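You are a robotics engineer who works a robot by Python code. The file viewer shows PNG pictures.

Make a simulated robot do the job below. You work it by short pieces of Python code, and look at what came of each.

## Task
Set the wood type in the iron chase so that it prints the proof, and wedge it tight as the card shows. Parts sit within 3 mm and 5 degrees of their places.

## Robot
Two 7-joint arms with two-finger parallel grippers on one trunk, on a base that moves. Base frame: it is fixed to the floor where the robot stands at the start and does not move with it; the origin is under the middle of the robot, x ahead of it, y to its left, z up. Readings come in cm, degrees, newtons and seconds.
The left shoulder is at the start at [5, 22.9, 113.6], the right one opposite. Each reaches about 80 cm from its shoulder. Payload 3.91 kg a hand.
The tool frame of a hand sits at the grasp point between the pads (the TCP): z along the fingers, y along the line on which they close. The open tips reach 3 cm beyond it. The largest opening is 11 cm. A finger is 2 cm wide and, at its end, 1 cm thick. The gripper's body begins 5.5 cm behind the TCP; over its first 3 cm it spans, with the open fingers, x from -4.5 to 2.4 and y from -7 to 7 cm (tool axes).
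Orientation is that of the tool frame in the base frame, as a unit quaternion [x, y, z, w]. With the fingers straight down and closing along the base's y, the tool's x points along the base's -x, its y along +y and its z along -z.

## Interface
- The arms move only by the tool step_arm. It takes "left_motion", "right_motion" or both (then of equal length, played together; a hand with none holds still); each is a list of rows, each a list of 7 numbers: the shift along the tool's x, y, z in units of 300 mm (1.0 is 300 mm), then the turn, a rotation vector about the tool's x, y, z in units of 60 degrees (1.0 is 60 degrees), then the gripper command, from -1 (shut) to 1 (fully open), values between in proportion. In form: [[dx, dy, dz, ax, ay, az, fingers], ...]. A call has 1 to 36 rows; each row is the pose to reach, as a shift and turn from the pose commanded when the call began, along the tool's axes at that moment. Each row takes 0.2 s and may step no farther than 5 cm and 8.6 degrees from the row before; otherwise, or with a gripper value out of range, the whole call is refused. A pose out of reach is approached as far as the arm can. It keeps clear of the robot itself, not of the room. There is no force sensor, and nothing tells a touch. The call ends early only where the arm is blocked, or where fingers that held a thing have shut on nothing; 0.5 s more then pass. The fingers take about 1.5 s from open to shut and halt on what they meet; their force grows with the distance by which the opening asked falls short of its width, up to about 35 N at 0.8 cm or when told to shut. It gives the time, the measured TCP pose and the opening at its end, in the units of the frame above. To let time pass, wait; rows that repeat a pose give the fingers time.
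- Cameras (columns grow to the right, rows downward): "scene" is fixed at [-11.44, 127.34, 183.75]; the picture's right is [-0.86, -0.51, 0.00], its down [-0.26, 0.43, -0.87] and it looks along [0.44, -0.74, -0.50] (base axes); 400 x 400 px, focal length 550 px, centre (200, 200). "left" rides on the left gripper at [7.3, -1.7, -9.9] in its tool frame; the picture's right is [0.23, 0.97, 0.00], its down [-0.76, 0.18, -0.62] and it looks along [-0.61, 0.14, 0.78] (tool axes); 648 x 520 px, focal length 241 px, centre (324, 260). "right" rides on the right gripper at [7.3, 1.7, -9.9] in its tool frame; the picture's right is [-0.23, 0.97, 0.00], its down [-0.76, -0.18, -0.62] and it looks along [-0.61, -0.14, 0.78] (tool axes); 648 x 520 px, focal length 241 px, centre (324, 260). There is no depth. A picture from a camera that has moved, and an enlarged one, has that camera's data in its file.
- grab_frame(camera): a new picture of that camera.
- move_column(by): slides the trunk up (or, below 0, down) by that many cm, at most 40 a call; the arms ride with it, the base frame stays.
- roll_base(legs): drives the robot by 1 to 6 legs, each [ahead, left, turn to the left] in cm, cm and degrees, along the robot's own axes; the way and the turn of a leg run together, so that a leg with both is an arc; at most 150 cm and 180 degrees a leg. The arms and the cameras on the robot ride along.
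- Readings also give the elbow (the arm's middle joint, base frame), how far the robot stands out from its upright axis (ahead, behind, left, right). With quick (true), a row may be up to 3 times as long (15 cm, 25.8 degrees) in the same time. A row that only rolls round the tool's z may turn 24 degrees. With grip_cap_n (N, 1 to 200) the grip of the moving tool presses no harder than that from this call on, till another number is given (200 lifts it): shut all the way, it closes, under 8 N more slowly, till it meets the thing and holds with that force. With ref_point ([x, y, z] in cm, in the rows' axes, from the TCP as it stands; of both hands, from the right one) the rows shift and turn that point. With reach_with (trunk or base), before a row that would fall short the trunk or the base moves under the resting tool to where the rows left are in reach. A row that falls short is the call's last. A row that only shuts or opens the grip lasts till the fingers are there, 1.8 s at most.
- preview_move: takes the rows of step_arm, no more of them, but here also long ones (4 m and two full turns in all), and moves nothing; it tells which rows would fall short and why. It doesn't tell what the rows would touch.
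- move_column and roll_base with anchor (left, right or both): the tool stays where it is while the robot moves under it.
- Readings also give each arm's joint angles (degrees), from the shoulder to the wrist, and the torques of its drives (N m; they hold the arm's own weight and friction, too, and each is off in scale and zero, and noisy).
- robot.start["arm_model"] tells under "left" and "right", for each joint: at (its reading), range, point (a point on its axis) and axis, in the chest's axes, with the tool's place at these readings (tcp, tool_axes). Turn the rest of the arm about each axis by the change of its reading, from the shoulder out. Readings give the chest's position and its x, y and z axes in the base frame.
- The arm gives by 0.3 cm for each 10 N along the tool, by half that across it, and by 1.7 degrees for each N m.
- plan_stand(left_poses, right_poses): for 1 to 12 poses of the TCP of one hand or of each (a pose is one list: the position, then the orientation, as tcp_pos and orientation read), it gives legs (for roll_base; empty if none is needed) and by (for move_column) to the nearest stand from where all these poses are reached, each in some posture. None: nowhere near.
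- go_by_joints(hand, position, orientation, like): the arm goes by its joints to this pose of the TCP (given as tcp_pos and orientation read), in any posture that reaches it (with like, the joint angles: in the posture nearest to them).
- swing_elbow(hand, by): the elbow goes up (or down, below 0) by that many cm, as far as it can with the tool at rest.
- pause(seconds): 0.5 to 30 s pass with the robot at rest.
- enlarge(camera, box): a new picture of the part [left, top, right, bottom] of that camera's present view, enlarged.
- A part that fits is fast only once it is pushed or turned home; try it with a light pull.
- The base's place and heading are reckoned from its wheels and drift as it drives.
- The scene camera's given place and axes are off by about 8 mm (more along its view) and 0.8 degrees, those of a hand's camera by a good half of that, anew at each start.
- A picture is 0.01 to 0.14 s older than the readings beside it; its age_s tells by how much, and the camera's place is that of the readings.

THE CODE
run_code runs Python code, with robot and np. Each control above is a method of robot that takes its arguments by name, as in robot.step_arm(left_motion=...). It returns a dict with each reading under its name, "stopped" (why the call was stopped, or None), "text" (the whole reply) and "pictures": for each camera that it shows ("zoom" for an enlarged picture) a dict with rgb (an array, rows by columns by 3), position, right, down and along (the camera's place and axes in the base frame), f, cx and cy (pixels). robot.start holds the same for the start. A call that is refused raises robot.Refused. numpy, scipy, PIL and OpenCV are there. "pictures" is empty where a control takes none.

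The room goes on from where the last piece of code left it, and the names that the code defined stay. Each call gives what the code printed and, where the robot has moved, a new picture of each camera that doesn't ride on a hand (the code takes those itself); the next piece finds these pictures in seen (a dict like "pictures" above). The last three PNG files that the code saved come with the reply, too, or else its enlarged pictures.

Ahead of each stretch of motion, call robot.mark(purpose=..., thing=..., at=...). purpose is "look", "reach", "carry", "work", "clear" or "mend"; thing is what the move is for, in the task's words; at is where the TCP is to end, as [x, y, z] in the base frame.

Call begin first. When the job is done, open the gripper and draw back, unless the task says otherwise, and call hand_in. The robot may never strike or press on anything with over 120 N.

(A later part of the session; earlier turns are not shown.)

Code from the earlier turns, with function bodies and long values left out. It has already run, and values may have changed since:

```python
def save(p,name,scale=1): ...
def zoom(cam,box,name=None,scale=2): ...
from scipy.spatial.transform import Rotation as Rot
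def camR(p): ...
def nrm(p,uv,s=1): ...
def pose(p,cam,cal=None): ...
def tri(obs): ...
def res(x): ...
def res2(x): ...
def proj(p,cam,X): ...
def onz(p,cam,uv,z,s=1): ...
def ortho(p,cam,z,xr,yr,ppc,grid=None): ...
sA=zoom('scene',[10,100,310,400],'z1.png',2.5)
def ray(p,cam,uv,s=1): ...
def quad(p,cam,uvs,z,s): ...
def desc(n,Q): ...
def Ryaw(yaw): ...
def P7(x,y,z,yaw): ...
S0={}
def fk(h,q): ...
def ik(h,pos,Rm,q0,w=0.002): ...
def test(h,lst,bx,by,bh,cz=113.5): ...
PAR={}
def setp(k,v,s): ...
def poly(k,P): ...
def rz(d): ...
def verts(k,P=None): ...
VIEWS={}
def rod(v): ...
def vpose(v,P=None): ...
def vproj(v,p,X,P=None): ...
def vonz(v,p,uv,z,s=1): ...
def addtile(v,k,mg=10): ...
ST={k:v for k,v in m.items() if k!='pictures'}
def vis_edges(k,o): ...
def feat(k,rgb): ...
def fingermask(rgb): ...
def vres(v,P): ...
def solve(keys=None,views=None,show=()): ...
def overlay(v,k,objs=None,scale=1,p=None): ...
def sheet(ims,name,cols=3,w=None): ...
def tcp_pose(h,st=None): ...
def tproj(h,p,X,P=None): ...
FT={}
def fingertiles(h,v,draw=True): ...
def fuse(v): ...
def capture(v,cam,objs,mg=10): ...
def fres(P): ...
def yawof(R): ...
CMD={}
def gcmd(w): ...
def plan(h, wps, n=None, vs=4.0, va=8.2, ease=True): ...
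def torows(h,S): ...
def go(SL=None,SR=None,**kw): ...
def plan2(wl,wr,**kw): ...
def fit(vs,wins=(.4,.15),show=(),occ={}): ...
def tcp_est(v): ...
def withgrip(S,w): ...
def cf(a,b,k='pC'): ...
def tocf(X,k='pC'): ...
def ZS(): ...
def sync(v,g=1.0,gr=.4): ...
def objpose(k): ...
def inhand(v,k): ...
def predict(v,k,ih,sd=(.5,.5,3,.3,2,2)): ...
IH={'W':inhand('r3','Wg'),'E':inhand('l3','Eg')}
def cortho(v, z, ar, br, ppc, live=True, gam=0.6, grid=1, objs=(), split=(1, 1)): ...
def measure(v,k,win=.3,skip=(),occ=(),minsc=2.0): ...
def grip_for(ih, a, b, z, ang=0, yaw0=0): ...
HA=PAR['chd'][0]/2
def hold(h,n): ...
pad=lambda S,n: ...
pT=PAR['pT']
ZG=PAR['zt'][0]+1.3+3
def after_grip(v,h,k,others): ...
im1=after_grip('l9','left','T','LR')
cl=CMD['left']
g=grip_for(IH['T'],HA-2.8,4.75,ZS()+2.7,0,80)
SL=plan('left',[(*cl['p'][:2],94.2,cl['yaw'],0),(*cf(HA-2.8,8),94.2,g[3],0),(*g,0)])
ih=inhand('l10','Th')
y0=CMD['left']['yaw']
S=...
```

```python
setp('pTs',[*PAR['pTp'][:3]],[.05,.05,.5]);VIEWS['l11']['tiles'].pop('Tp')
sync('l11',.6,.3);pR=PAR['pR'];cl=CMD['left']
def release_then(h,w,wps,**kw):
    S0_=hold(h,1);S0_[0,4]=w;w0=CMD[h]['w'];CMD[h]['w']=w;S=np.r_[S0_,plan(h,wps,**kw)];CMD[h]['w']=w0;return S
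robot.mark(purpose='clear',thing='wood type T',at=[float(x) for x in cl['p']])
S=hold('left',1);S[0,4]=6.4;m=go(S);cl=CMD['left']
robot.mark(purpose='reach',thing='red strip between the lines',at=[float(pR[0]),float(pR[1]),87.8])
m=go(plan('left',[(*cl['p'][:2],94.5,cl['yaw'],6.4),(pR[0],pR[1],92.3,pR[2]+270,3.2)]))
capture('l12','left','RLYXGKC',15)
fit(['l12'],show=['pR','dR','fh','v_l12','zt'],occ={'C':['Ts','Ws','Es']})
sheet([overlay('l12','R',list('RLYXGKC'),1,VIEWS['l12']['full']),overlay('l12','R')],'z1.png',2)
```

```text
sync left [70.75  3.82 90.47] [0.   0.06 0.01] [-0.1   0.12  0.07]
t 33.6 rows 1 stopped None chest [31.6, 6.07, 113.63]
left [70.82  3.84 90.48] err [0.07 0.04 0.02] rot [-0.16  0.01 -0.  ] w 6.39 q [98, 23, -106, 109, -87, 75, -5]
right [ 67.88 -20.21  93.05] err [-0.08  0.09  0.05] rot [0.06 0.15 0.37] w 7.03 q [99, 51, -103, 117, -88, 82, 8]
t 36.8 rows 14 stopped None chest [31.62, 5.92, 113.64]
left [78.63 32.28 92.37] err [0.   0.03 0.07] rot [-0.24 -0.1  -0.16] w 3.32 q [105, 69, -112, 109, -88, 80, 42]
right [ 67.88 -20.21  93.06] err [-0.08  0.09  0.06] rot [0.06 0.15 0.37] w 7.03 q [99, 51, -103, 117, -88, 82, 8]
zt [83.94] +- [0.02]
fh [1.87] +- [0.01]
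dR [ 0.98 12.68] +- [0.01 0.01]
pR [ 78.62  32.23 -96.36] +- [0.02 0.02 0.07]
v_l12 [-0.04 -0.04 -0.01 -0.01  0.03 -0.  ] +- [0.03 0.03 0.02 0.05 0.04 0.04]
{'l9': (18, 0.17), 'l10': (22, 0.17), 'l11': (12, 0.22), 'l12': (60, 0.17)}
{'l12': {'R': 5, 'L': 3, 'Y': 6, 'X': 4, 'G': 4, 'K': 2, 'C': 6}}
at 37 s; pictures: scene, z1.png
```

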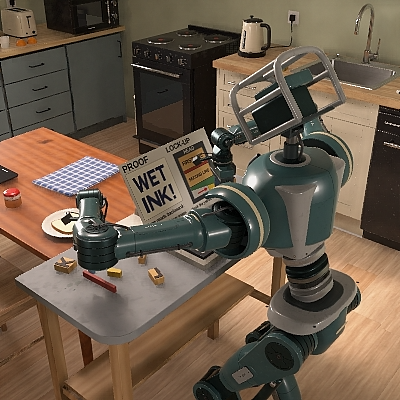

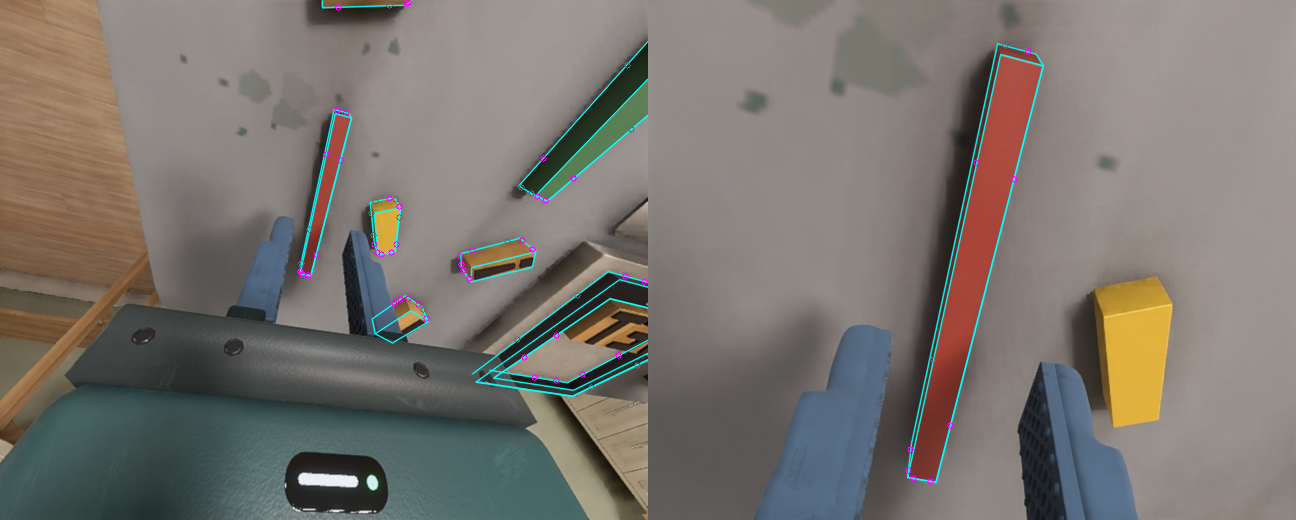

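```python
sync('l12',.7,.4);pR=PAR['pR']
SL=plan('left',[(pR[0],pR[1],PAR['zt'][0]+3.85,pR[2]+270,3.2)],vs=2)
m=go(withgrip(SL,0))
im1=after_grip('l13','left','R','YXG')
assert .6<ST['left_width']<1.2 and np.abs(IH['R'][0][:2]).max()<.4
cl=CMD['left'];g=grip_for(IH['R'],.45,0,ZS()+1.7,180,80);print(g)
assert abs(g[3]-80.6)<3
SL=plan('left',[(*cl['p'][:2],94.2,cl['yaw'],0),(*cf(.45,2),94.2,g[3],0),(*g,0)])
robot.mark(purpose='carry',thing='red strip between the lines',at=[float(g[0]),float(g[1]),90.0])
m=go(SL)
capture('l14','left','C',10)
predict('l14','Rh',IH['R'],(.3,.3,2,.06,.5,.5));addtile('l14','Rh',15)
fit(['l14'],wins=(.25,.1),show=['pC','chd','pRh','v_l14'],occ={'C':['Rh','Ts','Ws','Es']})
print([tocf(x) for x in verts('Rh')[:4]],ZS())
sheet([im1,overlay('l14','Rh'),overlay('l14','C',['C','Rh','Ts','Ws','Es'],1,VIEWS['l14']['full']),cortho('l14',ZS()+2.0,(-2,10),(-8,8),40,objs=['Ws','Es','Ts'])],'z1.png',2)
```

```text
sync left [78.66 32.28 92.34] [0.03 0.03 0.04] [-0.22 -0.04 -0.1 ]
t 39.5 rows 5 stopped None chest [31.62, 5.91, 113.65]
left [78.51 32.25 87.75] err [-0.11  0.02 -0.04] rot [ 0.13  0.22 -0.29] w 0.92 q [101, 67, -116, 108, -91, 74, 43]
right [ 67.88 -20.21  93.06] err [-0.08  0.09  0.06] rot [0.06 0.15 0.37] w 7.03 q [99, 51, -103, 117, -88, 82, 8]
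pRg [ 78.61  32.26 -96.36  83.94   0.03   0.11] +- [0.03 0.02 0.17 0.04 0.29 0.28]
{'l10': (22, 0.17), 'l11': (12, 0.24), 'l12': (60, 0.18), 'l13': (34, 0.17)}
{'l13': {'Y': 6, 'X': 4, 'G': 3, 'Rg': 4}}
inhand [-0.01 -0.01  3.87] [-179.76    0.     89.86]
sync left [78.63 32.23 87.81] [0.01 0.   0.03] [ 0.13  0.2  -0.13]
(np.float64(65.46742500324305), np.float64(0.1954853393269875), np.float64(91.70183348088925), np.float64(80.50637193484151))
t 43.0 rows 15 stopped None chest [31.62, 5.92, 113.63]
left [65.49  0.29 91.88] err [0.02 0.09 0.18] rot [ 0.24 -0.1   0.09] w 0.91 q [100, 15, -104, 112, -86, 76, 6]
right [ 67.88 -20.2   93.06] err [-0.08  0.1   0.06] rot [0.06 0.15 0.37] w 7.03 q [99, 51, -103, 117, -88, 82, 8]
chd [15.26 12.96  1.5   1.5   2.    1.03] +- [0.02 0.01 0.01 0.01 0.02 0.01]
pC [65.04  0.28 -9.36] +- [0.02 0.01 0.05]
v_l14 [ 0.02 -0.    0.05  0.    0.03  0.  ] +- [0.03 0.02 0.02 0.06 0.06 0.06]
pRh [ 65.54   0.25 170.74  88.02   0.07  -0.04] +- [0.02 0.02 0.18 0.06 0.47 0.4 ]
{'l11': (12, 0.25), 'l12': (60, 0.18), 'l13': (34, 0.17), 'l14': (20, 0.15)}
{'l14': {'C': 6, 'Rh': 4}}
[array([ 0.  ,  6.39, 88.02]), array([ 0.02, -6.29, 88.03]), array([ 1.  , -6.29, 88.03]), array([ 0.98,  6.39, 88.02])] 86.13117364946842
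at 43 s; pictures: scene, z1.png
```

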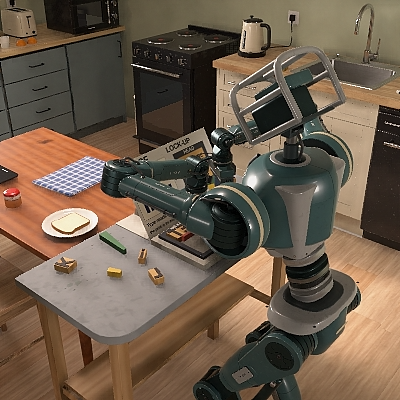

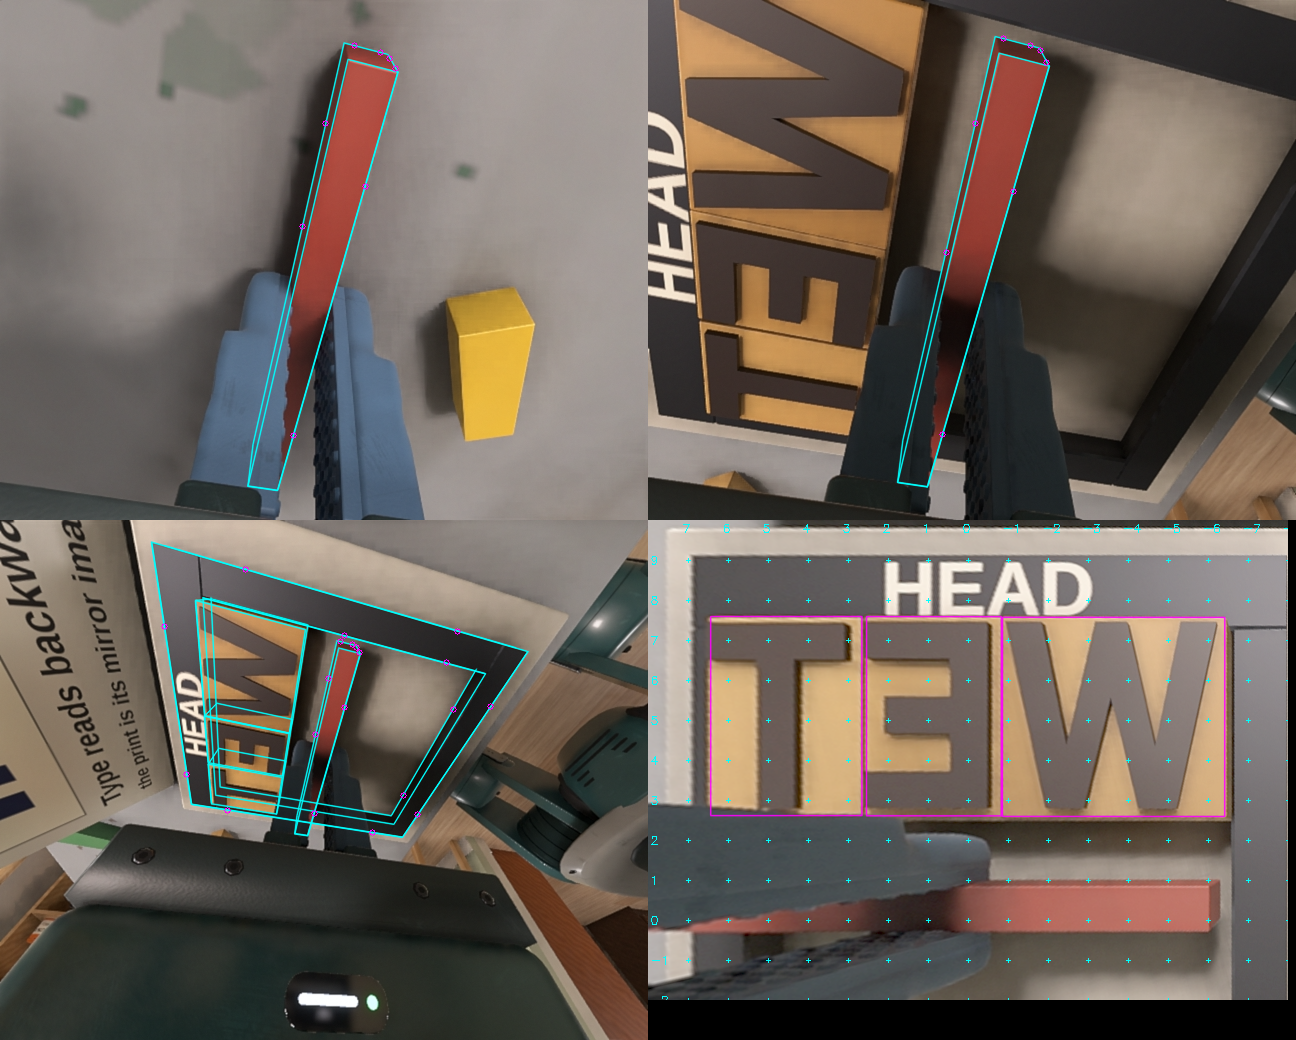

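```python
ih=inhand('l14','Rh');sync('l14',.7,.5);y0=CMD['left']['yaw'];sync('r6',.7,.4)
S=np.array([(*grip_for(ih,.45,0,ZS()+dz,180,y0),0) for dz in[1.4,.9,.35,.02,.02]])
pI=PAR['pI'];SR=withgrip(plan('right',[(pI[0],pI[1],PAR['zt'][0]+4.3,pI[2]-90,7.0)],n=4),0)
m=go(S,SR)
capture('l15','left','C',10);predict('l15','Rp',ih,(.3,.3,2,.3,2,2));addtile('l15','Rp',15)
fit(['l15'],wins=(.25,.1),show=['pRp'],occ={'C':['Rp','Ts','Ws','Es']})
print([tocf(x) for x in verts('Rp')[:4]],ZS())
im2=after_grip('r15','right','I','M')
sheet([overlay('l15','Rp'),im2],'z1.png',2)
```

```text
sync left [65.53  0.21 91.86] [0.06 0.02 0.16] [ 0.21 -0.11  0.16]
sync right [ 67.87 -20.29  92.98] [-0.08  0.01 -0.02] [0.05 0.08 0.32]
t 45.6 rows 5 stopped None chest [31.61, 5.92, 113.63]
left [65.38  0.36 89.91] err [-0.09  0.17 -0.08] rot [ 0.15 -0.17  0.03] w 0.91 q [98, 15, -106, 112, -88, 74, 6]
right [ 67.97 -20.23  88.27] err [0.01 0.07 0.03] rot [0.06 0.15 0.32] w 4.95 q [93, 50, -106, 116, -94, 77, 8]
pRp [ 65.3    0.37 170.62  85.95  -0.13  -3.95] +- [0.04 0.08 0.22 0.27 1.67 0.87]
{'l12': (60, 0.19), 'l13': (34, 0.15), 'l14': (20, 0.13), 'l15': (16, 0.15)}
{'l15': {'C': 5, 'Rp': 3}}
[array([-0.25,  6.48, 86.  ]), array([-0.25, -6.21, 85.97]), array([ 0.72, -6.21, 85.91]), array([ 0.73,  6.48, 85.93])] 86.13237217029491
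pIg [ 67.93 -20.18 -42.51  83.93   0.01  -0.01] +- [0.05 0.05 0.39 0.04 0.3  0.29]
{'l13': (34, 0.15), 'l14': (20, 0.13), 'l15': (16, 0.15), 'r15': (6, 0.18)}
{'r15': {'M': 0, 'Ig': 3}}
inhand [-0.05  0.02  4.35] [-179.96    0.14   90.04]
sync right [ 67.96 -20.14  88.28] [0.   0.16 0.04] [0.06 0.12 0.3 ]
at 46 s; pictures: scene, z1.png
```

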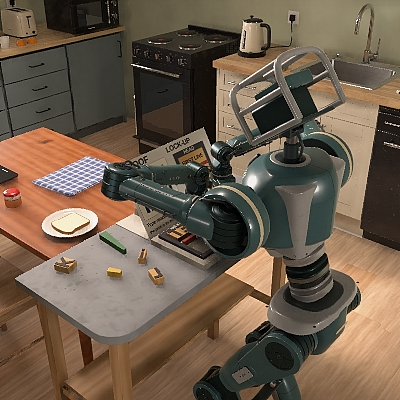

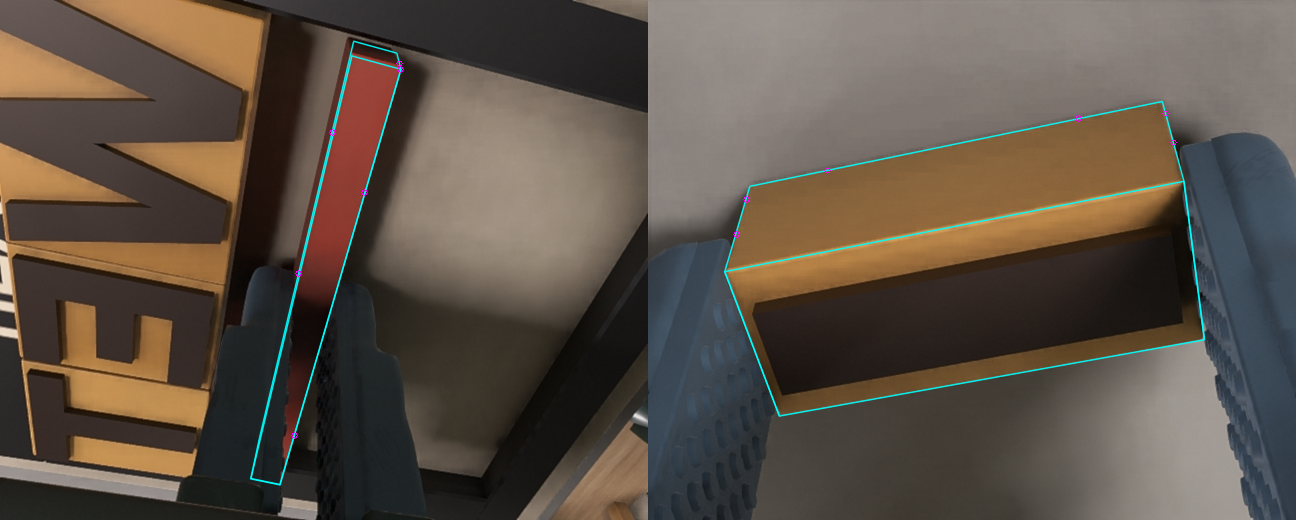

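```python
VIEWS['l15']['obs'].pop('Rp');VIEWS['l15']['tiles'].pop('Rp');solve()
setp('pRs',[*cf(.38,0.05),PAR['pC'][2]],[.3,.1,2])
sync('l15',.5,.3);cl=CMD['left']
robot.mark(purpose='clear',thing='red strip between the lines',at=[float(x) for x in cl['p']])
S=hold('left',1);S[0,4]=1.75;m=go(S);cl=CMD['left'];cr=CMD['right']
assert ST['left_width']>1.4
pK=PAR['pK']
SL=np.r_[[[*cl['p'][:2],cl['p'][2]+1.3,cl['yaw'],1.75]]]
p0=cl['p'].copy();cl['p']=SL[0,:3].copy()
SL=np.r_[SL,plan('left',[(*p0[:2],94.5,cl['yaw'],1.75),(77,20,94.5,150,4),(pK[0],pK[1],92.5,pK[2]+90,7.0)])];cl['p']=p0
g=grip_for(IH['I'],-4.3,-5.25,ZS()+1.8,0,-100)
SR=np.r_[hold('right',5),plan('right',[(*cr['p'][:2],94,cr['yaw'],0),(*cf(-4.3,-7),94,g[3],0),(*g,0)],n=14)]
n=max(len(SL),len(SR));pv=robot.preview_move(left_motion=torows('left',pad(SL,n)),right_motion=torows('right',pad(SR,n)))['text'];print(pv);assert 'every row' in pv
robot.mark(purpose='carry',thing='wood type I',at=[float(g[0]),float(g[1]),90.4])
m=go(SL,SR)
capture('r16','right','C',10);capture('l16','left','KGYX',15)
predict('r16','Ih',IH['I'],(.3,.3,2,.06,.5,.5));addtile('r16','Ih',25)
fit(['l16','r16'],wins=(.25,.1),show=['pC','chd','pIh','pK','wK','v_l16','v_r16'],occ={'C':['Ih','Ws','Es','Ts','Rs']})
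print([tocf(x) for x in verts('Ih')[:4]],ZS())
sheet([overlay('l16','K'),overlay('r16','Ih'),overlay('r16','C',['C','Ih','Rs'],1,VIEWS['r16']['full']),cortho('r16',ZS()+1.87,(-4,9),(-8,8),40,objs=['Ws','Es','Ts','Rs'])],'z1.png',2)
```

```text
sync left [65.43  0.23 90.  ] [-0.05  0.04  0.01] [ 0.15 -0.19  0.07]
t 46.3 rows 1 stopped None chest [31.62, 5.91, 113.63]
left [65.56  0.24 89.83] err [ 0.11  0.03 -0.17] rot [-0.22  0.26  0.09] w 1.69 q [97, 15, -106, 112, -88, 74, 6]
right [ 67.97 -20.23  88.28] err [ 0.01 -0.01  0.02] rot [0.04 0.12 0.23] w 4.91 q [93, 50, -106, 116, -94, 77, 8]
every row is in reach
t 52.3 rows 27 stopped None chest [31.59, 5.87, 113.65]
left [92.18 31.37 92.27] err [ 0.01 -0.06 -0.23] rot [-0.17  0.15  0.17] w 7.07 q [102, 46, -115, 71, -76, 77, 129]
right [60.01 -4.14 92.37] err [0.08 0.01 0.08] rot [ 0.07 -0.09 -0.  ] w 4.91 q [96, 26, -100, 128, -90, 80, 11]
chd [15.26 12.96  1.49  1.5   2.    1.03] +- [0.02 0.01 0.01 0.01 0.02 0.01]
wK [4.38] +- [0.01]
pK [ 92.17  31.43 187.68] +- [0.02 0.02 0.12]
pC [65.04  0.28 -9.37] +- [0.02 0.01 0.04]
v_r16 [ 0.01  0.02 -0.   -0.03 -0.01 -0.  ] +- [0.03 0.03 0.03 0.07 0.07 0.07]
v_l16 [-0.   -0.03  0.02  0.02 -0.01  0.07] +- [0.02 0.02 0.02 0.06 0.05 0.04]
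pIh [59.93 -4.24 -9.59 87.89  0.06 -0.42] +- [0.02 0.03 0.38 0.04 0.49 0.42]
{'l15': (10, 0.15), 'r15': (6, 0.16), 'r16': (18, 0.27), 'l16': (30, 0.17)}
{'l16': {'K': 6, 'G': 0, 'Y': 6, 'X': 3}, 'r16': {'C': 4, 'Ih': 5}}
[array([-1.82, -6.28, 87.91]), array([-1.81, -4.31, 87.91]), array([-6.79, -4.3 , 87.87]), array([-6.8 , -6.27, 87.87])] 86.1418881102965
at 52 s; pictures: scene, z1.png
```

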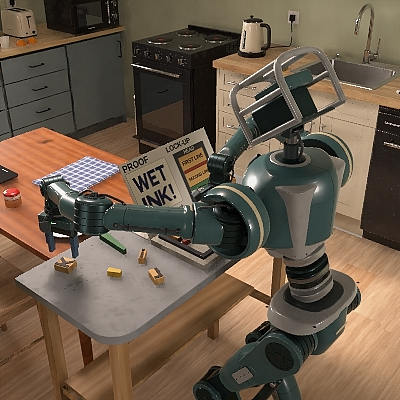

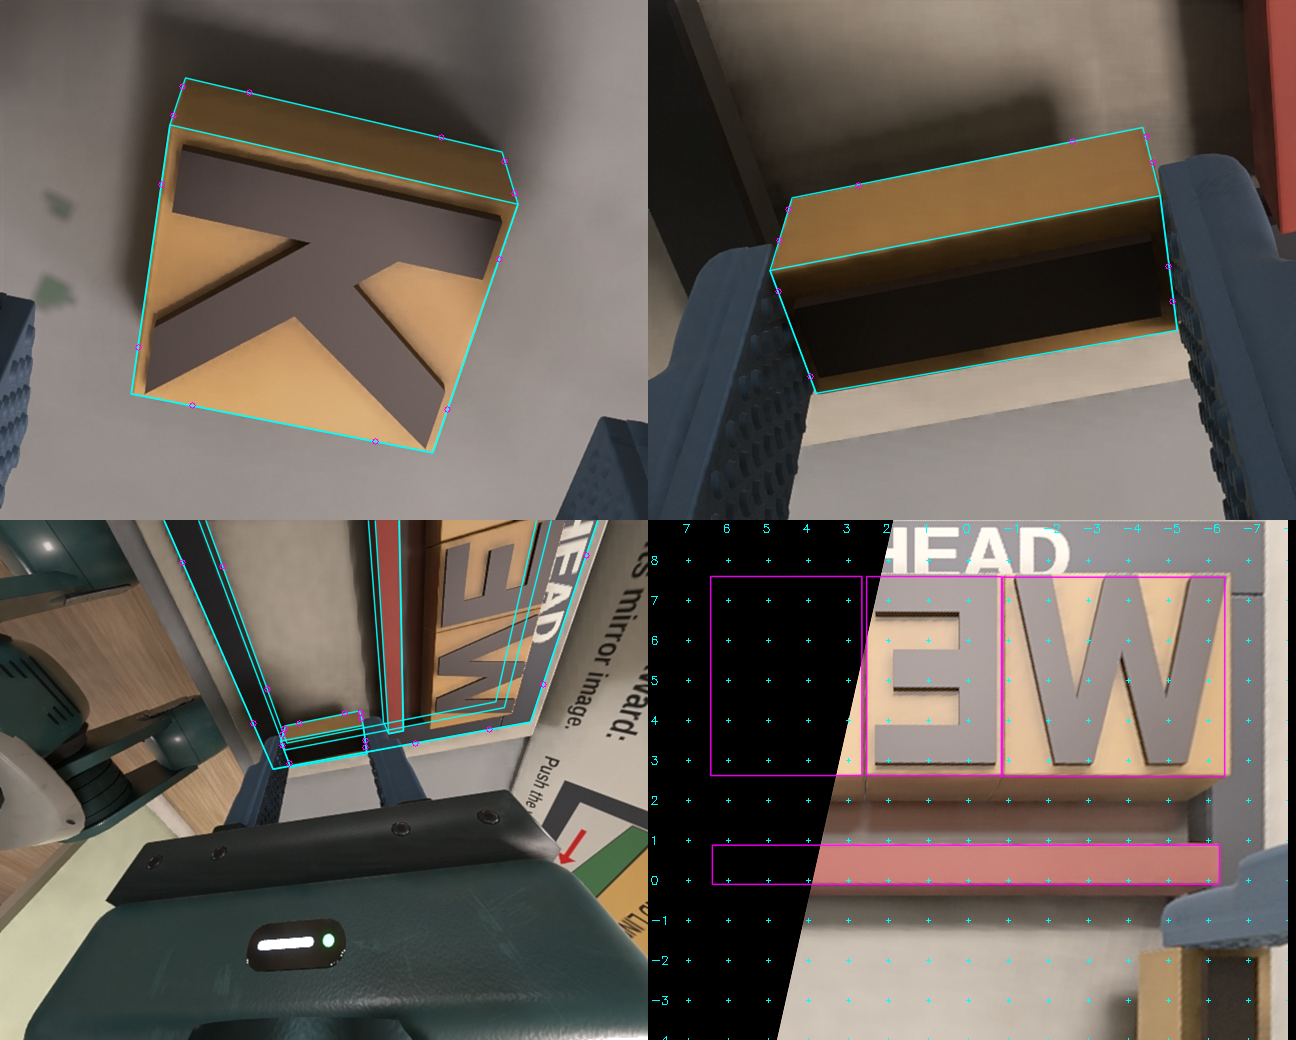

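```python
ih=inhand('r16','Ih');sync('r16',.7,.5);y0=CMD['right']['yaw']
S=np.array([(*grip_for(ih,-4.3,-5.5+db,ZS()+dz,0,y0),0) for db,dz in[(.22,1.25),(.2,.6),(.08,.15),(.02,0.03)]])
m=go(None,np.r_[S,S[-1:],[[*S[-1,:4],5.7]]])
capture('r17','right','C',10)
setp('pIs',[*cf(-4.3,-5.5),PAR['pC'][2]],[.5,.5,3]);addtile('r17','Is',25)
fit(['r17'],wins=(.2,.1),show=['pIs','v_r17'],occ={'C':['Is','Ws','Es','Ts','Rs']})
print([tocf(x) for x in verts('Is')[:4]])
def vray(v,p,uv,s=1): o,R=vpose(v);return o,R@np.r_[nrm(p,uv,s),1]
def edge3d(v,p,uv1,uv2,s,rays):
    o,d1=vray(v,p,uv1,s);_,d2=vray(v,p,uv2,s);n=np.cross(d1,d2);return [oo+dd*((o-oo)@n)/(dd@n) for oo,dd in rays]
CR=edge3d('r1',VIEWS['r1']['full'],(409,309),(413,452),1.5,[vray('s1',sA,(735,308),2.5),vray('s1',sA,(643,93),2.5)])
CL=edge3d('l1',VIEWS['l1']['full'],(402,274),(354,476),1.5,[vray('s1',sA,(467,462),2.5),vray('s1',sA,(361,219),2.5)])
print('card right',CR,'left',CL)
Qn=[vonz('s1',S0['I'],uv,PAR['zt'][0]+2,2.5) for uv in[(612,195),(462,233),(510,121)]]+[vonz('r1',FT['r1',-1][1],uv,PAR['zt'][0]+2) for uv in[(464,266),(469,391)]]
print(np.array(Qn))
sheet([overlay('r17','Is')],'z1.png')
```

```text
sync right [59.94 -4.16 92.31] [ 0.01 -0.01  0.02] [-0.05  0.01 -0.07]
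t 53.8 rows 6 stopped None chest [31.59, 5.87, 113.65]
left [92.18 31.37 92.28] err [ 0.01 -0.06 -0.22] rot [-0.17  0.15  0.  ] w 7.07 q [102, 47, -115, 71, -77, 77, 129]
right [59.94 -4.45 90.71] err [ 0.03 -0.1   0.12] rot [ 0.    0.   -0.23] w 5.74 q [94, 26, -102, 128, -93, 79, 11]
v_r17 [ 0.03 -0.03 -0.02  0.03  0.03 -0.  ] +- [0.03 0.03 0.03 0.07 0.07 0.07]
pIs [59.94 -4.42 -9.36] +- [0.02 0.03 0.33]
{'r15': (6, 0.16), 'r16': (18, 0.27), 'l16': (30, 0.17), 'r17': (18, 0.1)}
{'r17': {'C': 4, 'Is': 5}}
[array([-1.77, -6.45, 86.14]), array([-1.77, -4.48, 86.14]), array([-6.75, -4.48, 86.14]), array([-6.75, -6.45, 86.14])]
card right [array([ 71.61, -34.26,  84.75]), array([ 85.14, -37.05, 106.58])] left [array([78.94,  6.77, 84.97]), array([ 91.05,   5.07, 107.17])]
[[ 74.25 -43.64  85.95]
 [ 76.55 -39.79  85.95]
 [ 78.54 -46.1   85.95]
 [ 76.15 -39.42  85.95]
 [ 80.74 -42.04  85.95]]
at 54 s; pictures: scene, z1.png
```

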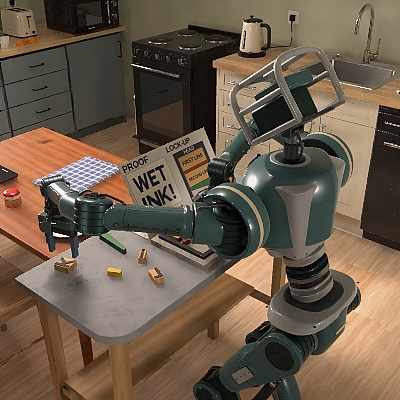

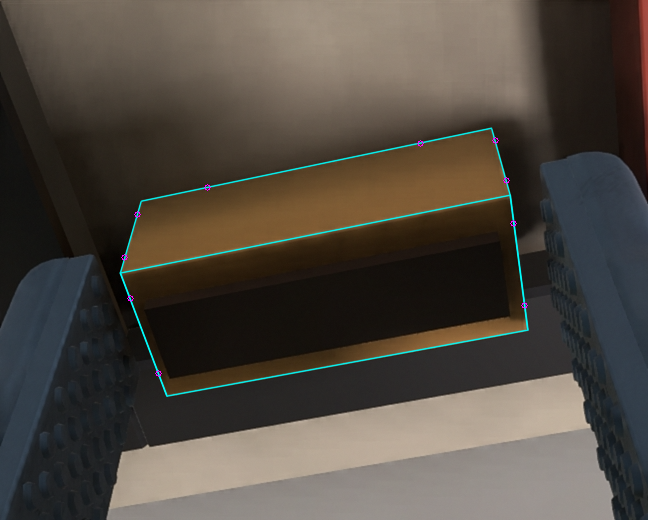

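```python
uu,vv=np.meshgrid(np.linspace(0,1,85),np.linspace(0,1,55))
CARD=((1-uu)[...,None]*((1-vv)[...,None]*CR[0]+vv[...,None]*CR[1])+uu[...,None]*((1-vv)[...,None]*CL[0]+vv[...,None]*CL[1])).reshape(-1,3)
def clear_card(h,S):
    out=[]
    for s in S:
        q=(CARD-s[:3])@Ryaw(s[3]).as_matrix()
        box=lambda lo,hi:np.linalg.norm(np.maximum(np.maximum(lo-q,q-hi),0),axis=1).min()
        out.append([box(np.array([-4.5,-7,-13]),np.array([2.6,7,-5.5])),box(np.array([-2.5,-5,-5.5]),np.array([2.5,5,4.3])),np.linalg.norm(q-[8,1.9 if h=='right' else -1.9,-10.9],axis=1).min()-2.8,np.linalg.norm(q-[0,0,-19],axis=1).min()-5.5])
    return np.array(out).min(0)
setp('pN',[77.3,-42.75,-29.7],[1,1,5]);setp('wN',4.6,.1)
sync('r17',.5,.3);cr=CMD['right'];pN=PAR['pN']
def lift_then(h,dz,wps,**kw):
    c=CMD[h];p0=c['p'].copy();S=np.array([[p0[0],p0[1],p0[2]+dz,c['yaw'],c['w']]]);c['p']=S[0,:3].copy()
    S=np.r_[S,plan(h,wps,**kw)];c['p']=p0;return S
SR=lift_then('right',1.3,[(*cr['p'][:2],94.5,cr['yaw'],5.7),(68,-41,94.5,-245,7),(pN[0]-.3,pN[1]-.5,92.8,pN[2]-270,7.0)])
print(len(SR),clear_card('right',SR),clear_card('right',[np.array([pN[0],pN[1],88.2,pN[2]-270])]))
pv=robot.preview_move(right_motion=torows('right',SR))['text'];print(pv);assert 'every row' in pv and clear_card('right',SR).min()>2
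robot.mark(purpose='reach',thing='wood type N',at=[float(pN[0]),float(pN[1]),88.2])
m=go(None,SR)
capture('r18','right','NM',15)
fit(['r18'],wins=(.5,.15),show=['pN','wN','v_r18'])
sheet([overlay('r18','N',['N','M'],1,VIEWS['r18']['full']),overlay('r18','N')],'z1.png',2)
zoom('scene',[170,80,290,200],'z2.png',2);
```

```text
sync right [59.94 -4.38 90.59] [ 0.02 -0.03 -0.  ] [ 0.02 -0.06 -0.2 ]
27 [1.94 2.31 7.58 5.99] [ 1.78  3.24 12.28  3.75]
every row is in reach
Traceback (most recent call last):
  File "code30", line 17, in <module>
    pv=robot.preview_move(right_motion=torows('right',SR))['text'];print(pv);assert 'every row' in pv and clear_card('right',SR).min()>2
                                                                                    ^^^^^^^^^^^^^^^^^^^^^^^^^^^^^^^^^^^^^^^^^^^^^^^^^^^^
AssertionError
at 54 s; pictures: scene
```

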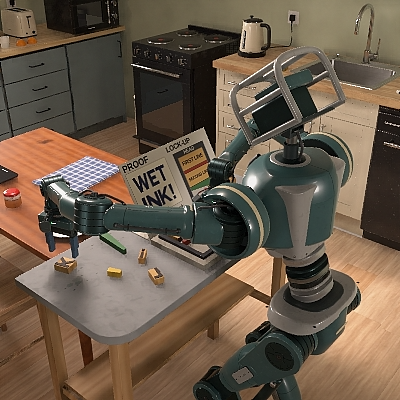

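```python
SR=lift_then('right',1.3,[(*cr['p'][:2],94.5,cr['yaw'],5.7),(68,-44,94.5,-255,7),(pN[0]-.3,pN[1]-.5,92.8,pN[2]-270,7.0)])
print(len(SR),clear_card('right',SR))
pv=robot.preview_move(right_motion=torows('right',SR))['text'];print(pv);assert 'every row' in pv and clear_card('right',SR).min()>2.5
robot.mark(purpose='reach',thing='wood type N',at=[float(pN[0]),float(pN[1]),88.2])
m=go(None,SR)
capture('r18','right','NM',15)
fit(['r18'],wins=(.5,.15),show=['pN','wN','v_r18'])
sheet([overlay('r18','N',['N','M'],1,VIEWS['r18']['full']),overlay('r18','N')],'z1.png',2)
zoom('scene',[170,80,290,200],'z2.png',2);
```

```text
27 [3.23 2.92 7.91 5.99]
every row is in reach
t 59.7 rows 27 stopped None chest [31.59, 5.87, 113.64]
left [92.19 31.37 92.28] err [ 0.02 -0.06 -0.22] rot [-0.17  0.15  0.  ] w 7.07 q [102, 47, -115, 71, -77, 77, 129]
right [ 77.1  -43.23  92.92] err [0.1  0.02 0.12] rot [0.12 0.47 0.37] w 6.93 q [98, 55, -106, 72, -83, 83, 126]
wN [4.59] +- [0.02]
pN [ 77.46 -42.73 -29.74] +- [0.04 0.04 0.22]
v_r18 [-0.01 -0.01 -0.01 -0.   -0.03 -0.03] +- [0.04 0.03 0.03 0.07 0.06 0.07]
{'r16': (18, 0.27), 'l16': (30, 0.17), 'r17': (18, 0.11), 'r18': (16, 0.18)}
{'r18': {'N': 6, 'M': 2}}
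at 60 s; pictures: scene, z1.png, z2.png
```

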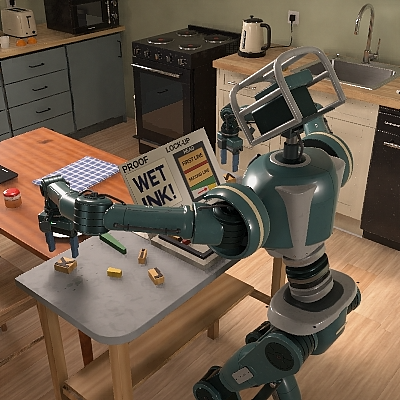

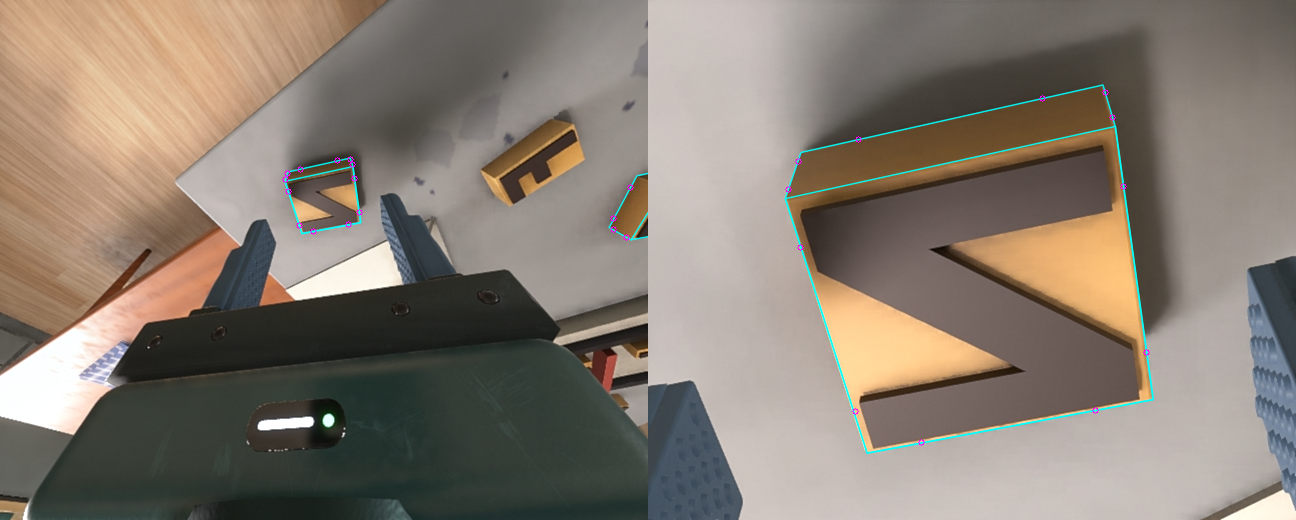

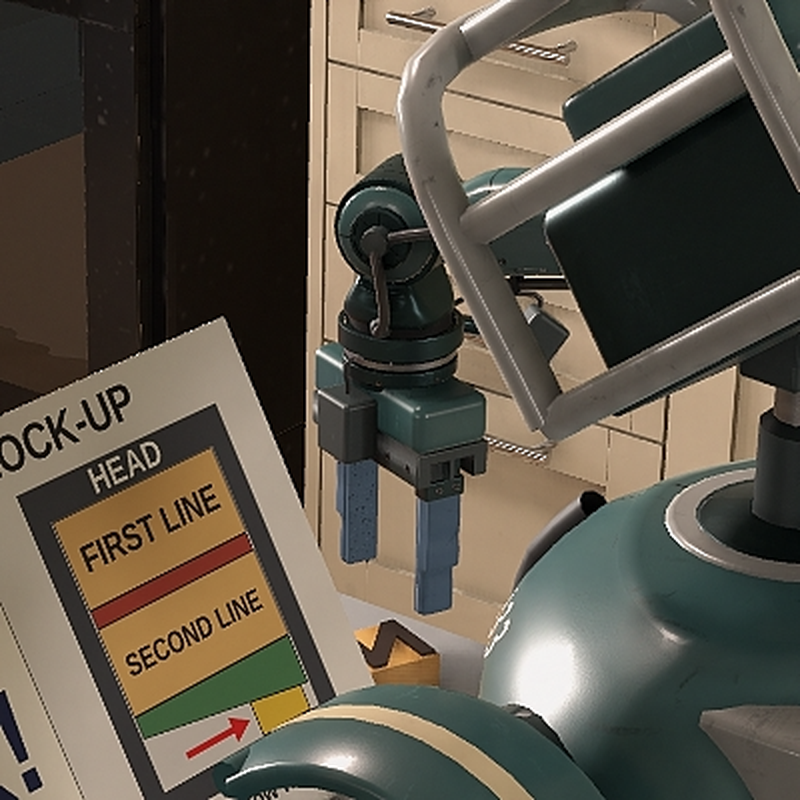

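```python
sync('r18',.7,.4);sync('l16',.7,.4);pN=PAR['pN'];pK=PAR['pK'];ZG=PAR['zt'][0]+4.3
SL,SR=plan2([(pK[0],pK[1],ZG,pK[2]+90,7.0)],[(pN[0]-.1,pN[1]-.17,ZG,pN[2]-270,7.0)],vs=2)
print(clear_card('right',SR))
robot.mark(purpose='reach',thing='wood type N and K',at=[float(pN[0]),float(pN[1]),float(ZG)])
m=go(withgrip(SL,0),withgrip(SR,0))
im1=after_grip('l19','left','K','YX');im2=after_grip('r19','right','N','M')
sheet([im1,im2],'z1.png',2)
```

```text
sync right [ 77.12 -43.22  92.9 ] [0.12 0.03 0.1 ] [0.15 0.37 0.29]
sync left [92.23 31.39 92.22] [ 0.06 -0.04 -0.28] [-0.23  0.09  0.09]
[ 1.88  3.37 12.39  3.82]
t 62.6 rows 5 stopped None chest [31.59, 5.87, 113.64]
left [92.28 31.3  88.09] err [ 0.11 -0.13 -0.16] rot [-0.17  0.15  0.02] w 4.93 q [97, 46, -115, 70, -78, 73, 128]
right [ 77.5 -42.8  88.2] err [ 0.14  0.1  -0.05] rot [-0.12  0.2  -0.11] w 4.92 q [92, 54, -106, 72, -84, 77, 127]
pKg [ 92.23  31.44 187.62  83.96  -0.03  -0.  ] +- [0.03 0.03 0.28 0.03 0.29 0.27]
{'l16': (30, 0.16), 'r17': (18, 0.11), 'r18': (16, 0.18), 'l19': (26, 0.12)}
{'l19': {'Y': 6, 'X': 2, 'Kg': 5}}
inhand [ 0.07 -0.01  4.2 ] [179.76  -0.11 -89.96]
sync left [92.26 31.39 88.16] [ 0.09 -0.04 -0.09] [-0.22  0.08 -0.03]
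pNg [ 77.49 -42.68 -29.67  83.94  -0.05   0.05] +- [0.05 0.05 0.28 0.03 0.29 0.28]
{'r17': (18, 0.11), 'r18': (16, 0.18), 'l19': (26, 0.11), 'r19': (10, 0.32)}
{'r19': {'M': 0, 'Ng': 5}}
inhand [-0.15  0.03  4.19] [-179.89   -0.06  -90.13]
sync right [ 77.44 -42.82  88.13] [ 0.08  0.07 -0.12] [-0.14  0.08 -0.06]
at 63 s; pictures: scene, z1.png
```

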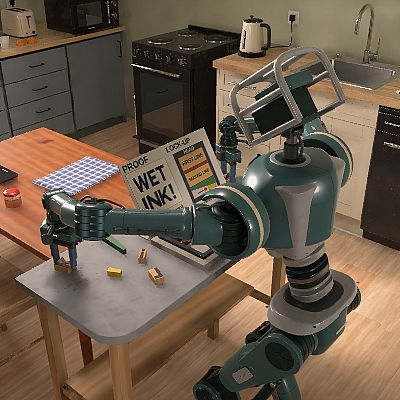

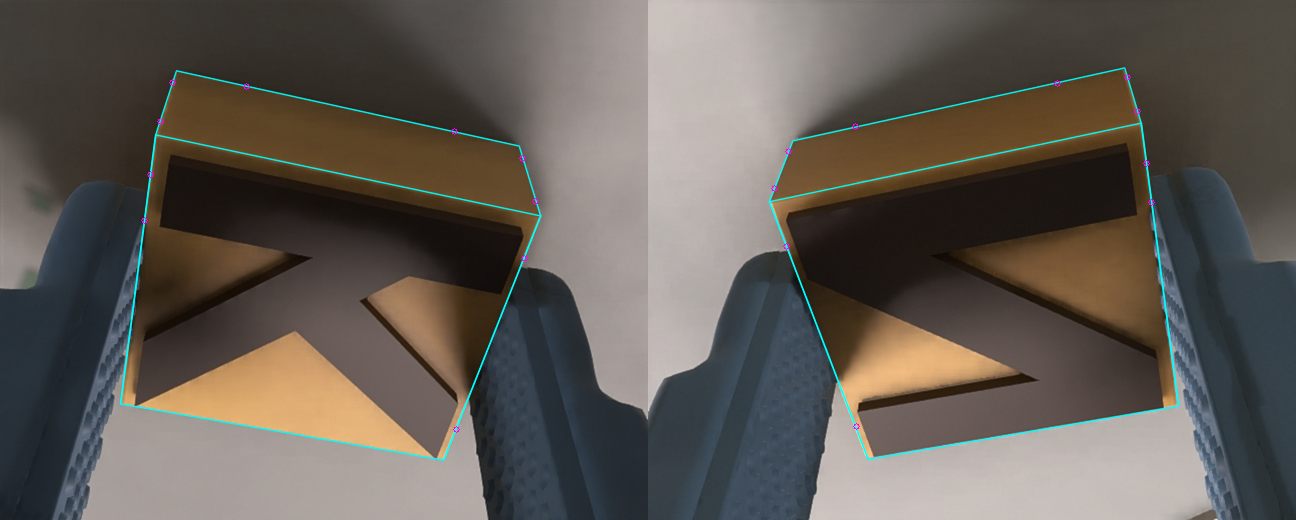

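```python
cl,cr=CMD['left'],CMD['right']
g=grip_for(IH['N'],-4.28,-1.85,ZS()+2.7,180,-100);print(g);assert abs(g[3]+99.4)<3
SR=lift_then('right',1.3,[(cr['p'][0]-.5,cr['p'][1]-.8,94.2,cr['yaw'],0),(67,-44,94.4,-255,0),(*cf(-4.28,-4),94.4,g[3],0),(*g,0)])
SL=plan('left',[(*cl['p'][:2],94.4,cl['yaw'],0),(*cf(-2,24),94.4,90,0)],n=len(SR))
print(len(SR),clear_card('right',SR))
pv=robot.preview_move(left_motion=torows('left',SL),right_motion=torows('right',SR))['text'];print(pv);assert 'every row' in pv and clear_card('right',SR).min()>1.8
robot.mark(purpose='carry',thing='wood type N',at=[float(g[0]),float(g[1]),90.4])
m=go(SL,SR)
capture('r20','right','C',10)
predict('r20','Nh',IH['N'],(.3,.3,2,.06,.5,.5));addtile('r20','Nh',25)
fit(['r20'],wins=(.25,.1),show=['pC','pNh','v_r20'],occ={'C':['Nh','Is','Ws','Es','Ts','Rs']})
print([tocf(x) for x in verts('Nh')[:4]],ZS())
sheet([overlay('r20','Nh'),overlay('r20','C',['C','Nh','Rs','Is'],1,VIEWS['r20']['full'])],'z1.png',2)
```

```text
(np.float64(60.508907578699045), np.float64(-0.6899831663181174), np.float64(93.02635133131535), np.float64(-99.50724717446445))
28 [2.07 3.28 8.33 4.19]
every row is in reach
t 68.8 rows 28 stopped None chest [31.6, 6.05, 113.74]
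left [66.89 24.31 94.41] err [-0.08  0.02  0.01] rot [ 0.    0.16 -0.16] w 4.93 q [110, 67, -112, 136, -87, 82, -13]
right [60.52 -0.81 93.11] err [ 0.01 -0.12  0.08] rot [-0.1  -0.24 -0.06] w 4.92 q [97, 19, -100, 124, -88, 80, 14]
pC [65.04  0.29 -9.39] +- [0.02 0.01 0.04]
v_r20 [ 0.01  0.05  0.04 -0.06 -0.    0.01] +- [0.03 0.03 0.02 0.07 0.07 0.07]
pNh [ 60.47  -0.98 170.29  88.82   0.3    0.24] +- [0.02 0.03 0.25 0.04 0.48 0.42]
{'r18': (16, 0.18), 'l19': (26, 0.11), 'r19': (10, 0.32), 'r20': (22, 0.35)}
{'r20': {'C': 6, 'Nh': 5}}
[array([-6.78,  0.31, 88.8 ]), array([-6.8 , -4.27, 88.82]), array([-1.83, -4.3 , 88.84]), array([-1.8 ,  0.29, 88.82])] 86.13866524148388
at 69 s; pictures: scene, z1.png
```

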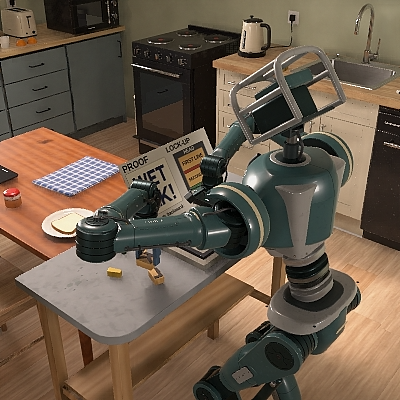

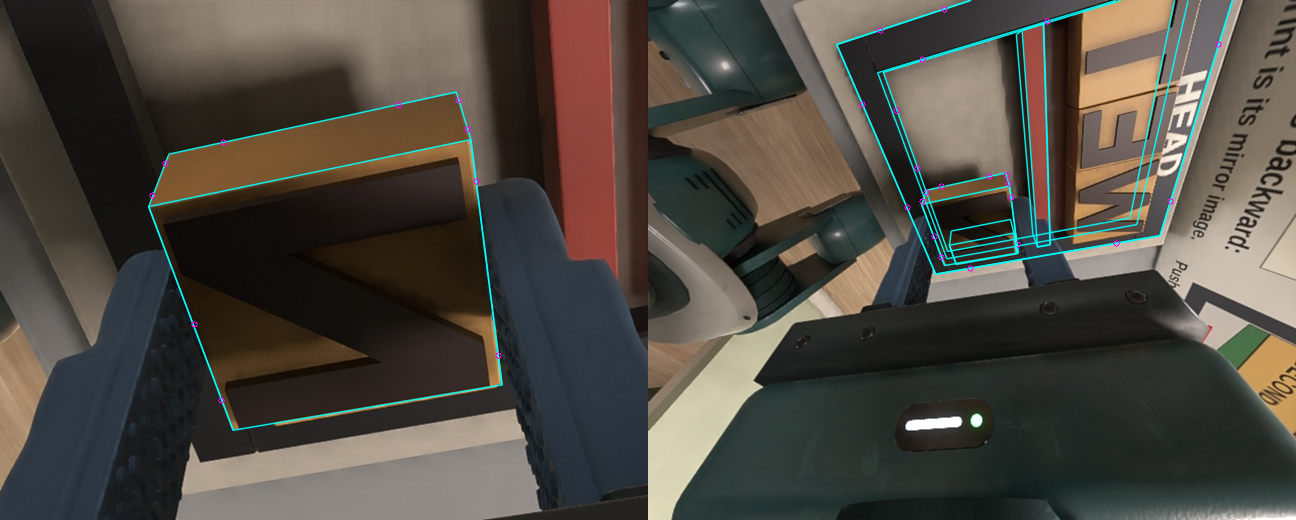

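```python
ih=inhand('r20','Nh');sync('r20',.7,.5);y0=CMD['right']['yaw']
S=np.array([(*grip_for(ih,-4.28,-2.2+db,ZS()+dz,180,y0),0) for db,dz in[(.3,1.85),(.25,.9),(.14,.3),(.04,.08),(.01,0.03)]])
m=go(None,np.r_[S,S[-1:],[[*S[-1,:4],5.7]]])
capture('r21','right','C',10)
setp('pNs',[*cf(-4.28,-2.2),PAR['pC'][2]],[.5,.5,3]);addtile('r21','Ns',25)
fit(['r21'],wins=(.2,.1),show=['pNs','v_r21'],occ={'C':['Ns','Is','Ws','Es','Ts','Rs']})
print([tocf(x) for x in verts('Ns')[:4]])
sheet([overlay('r21','Ns'),cortho('r21',ZS()+2,(-9,3),(-8,6),43,objs=['Ns','Is','Rs'])],'z1.png',2)
```

```text
sync right [60.46 -0.81 93.01] [-0.05 -0.12 -0.01] [-0.16 -0.22 -0.09]
t 70.4 rows 7 stopped None chest [31.6, 6.05, 113.74]
left [66.91 24.32 94.4 ] err [-0.06  0.03  0.  ] rot [-0.08  0.08  0.  ] w 4.93 q [110, 67, -112, 136, -87, 82, -13]
right [60.37 -1.03 90.46] err [-0.09 -0.01  0.09] rot [-0.17 -0.15  0.2 ] w 5.74 q [94, 19, -103, 123, -93, 78, 14]
v_r21 [ 0.07 -0.01  0.03 -0.01  0.04  0.02] +- [0.03 0.02 0.02 0.07 0.07 0.07]
pNs [60.41 -1.2  -9.15] +- [0.02 0.02 0.25]
{'l19': (26, 0.11), 'r19': (10, 0.31), 'r20': (22, 0.35), 'r21': (18, 0.26)}
{'r21': {'C': 4, 'Ns': 5}}
[array([-1.82, -4.51, 86.14]), array([-1.83,  0.08, 86.14]), array([-6.81,  0.06, 86.14]), array([-6.79, -4.53, 86.14])]
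at 70 s; pictures: scene, z1.png
```

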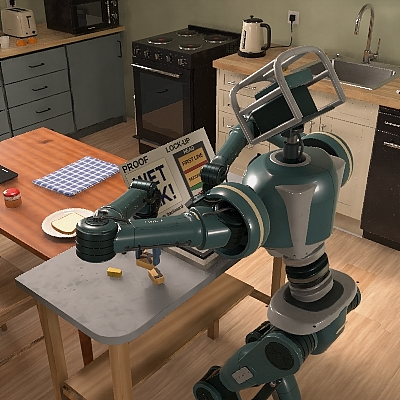

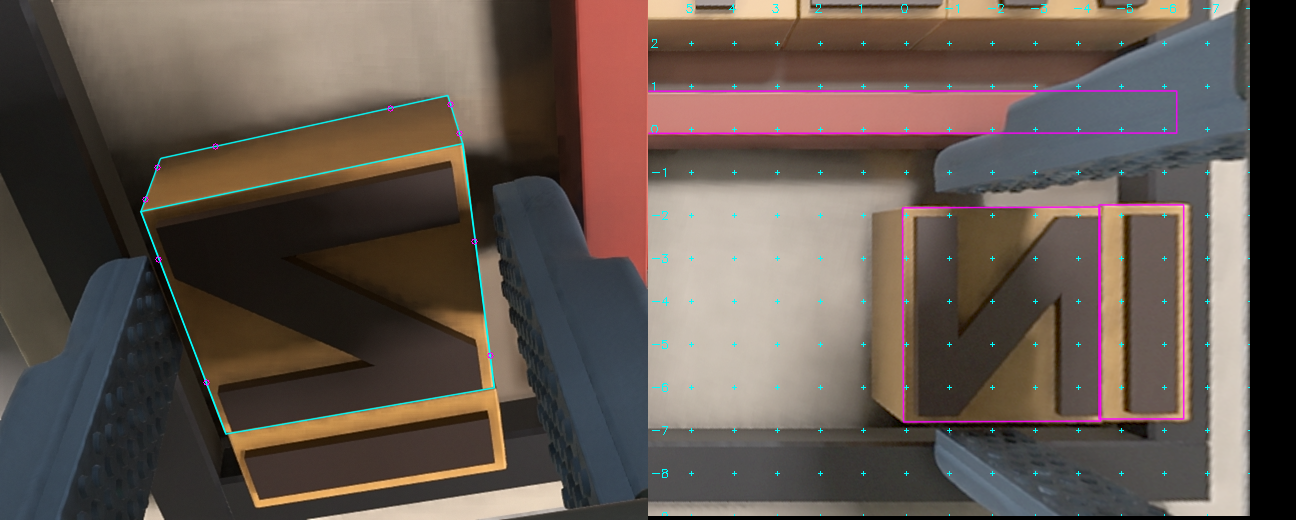

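```python
sync('r21',.5,.3);cl,cr=CMD['left'],CMD['right']
SR=lift_then('right',1.3,[(*cr['p'][:2],95,cr['yaw'],5.7),(*cf(-4,-26),106,-9.4,5.7)])
g=grip_for(IH['K'],-4.3,2.65,ZS()+2.7,0,80);assert abs(g[3]-80.6)<3
SL=np.r_[hold('left',4),plan('left',[(*cf(-4.3,6),94.4,g[3],0),(*g,0)],n=len(SR)-4)]
pv=robot.preview_move(left_motion=torows('left',SL),right_motion=torows('right',SR))['text'];print(pv);assert 'every row' in pv
robot.mark(purpose='carry',thing='wood type K',at=[float(g[0]),float(g[1]),90.4])
m=go(SL,SR)
capture('l22','left','C',10);capture('r22','right','CM',10)
predict('l22','Kh',IH['K'],(.3,.3,2,.06,.5,.5));addtile('l22','Kh',25)
SET=['Ns','Is','Ws','Es','Ts','Rs']
fit(['l22','r22'],wins=(.25,.1),show=['pC','pKh','v_l22','v_r22'],occ={'C':['Kh']+SET})
print([tocf(x) for x in verts('Kh')[:4]],ZS())
sheet([overlay('l22','Kh'),overlay('l22','C',['C','Kh','Rs','Is','Ns'],1,VIEWS['l22']['full']),overlay('r22','C',['C'],1,VIEWS['r22']['full']),VIEWS['r22']['tiles']['C']['rgb']],'z1.png',2)
```

```text
sync right [60.41 -1.03 90.35] [-0.05 -0.01 -0.02] [-0.16 -0.18  0.15]
every row is in reach
t 73.7 rows 14 stopped None chest [31.64, 5.89, 113.49]
left [60.93  3.82 93.03] err [-0.29  0.15 -0.01] rot [ 0.07 -0.09 -0.05] w 4.93 q [103, 19, -105, 125, -86, 75, 14]
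right [ 56.82 -24.73 106.03] err [-0.02 -0.02  0.03] rot [ 0.45 -0.15  0.22] w 5.74 q [105, 71, -80, 133, -69, 104, -115]
pC [65.03  0.29 -9.38] +- [0.02 0.01 0.04]
v_l22 [ 0.02 -0.04  0.03  0.01  0.03  0.03] +- [0.03 0.03 0.02 0.07 0.07 0.07]
v_r22 [ 0.01  0.02  0.   -0.07  0.1  -0.04] +- [0.03 0.03 0.03 0.06 0.05 0.05]
pKh [60.95  3.74 -9.46 88.84 -0.03 -0.04] +- [0.02 0.02 0.24 0.03 0.46 0.41]
{'r20': (22, 0.35), 'r21': (18, 0.25), 'l22': (18, 0.13), 'r22': (20, 0.59)}
{'l22': {'C': 4, 'Kh': 5}, 'r22': {'C': 4, 'M': 6}}
[array([-2.1 ,  0.54, 88.84]), array([-2.1 ,  4.92, 88.84]), array([-7.07,  4.93, 88.84]), array([-7.08,  0.55, 88.84])] 86.14304228441212
at 74 s; pictures: scene, z1.png
```

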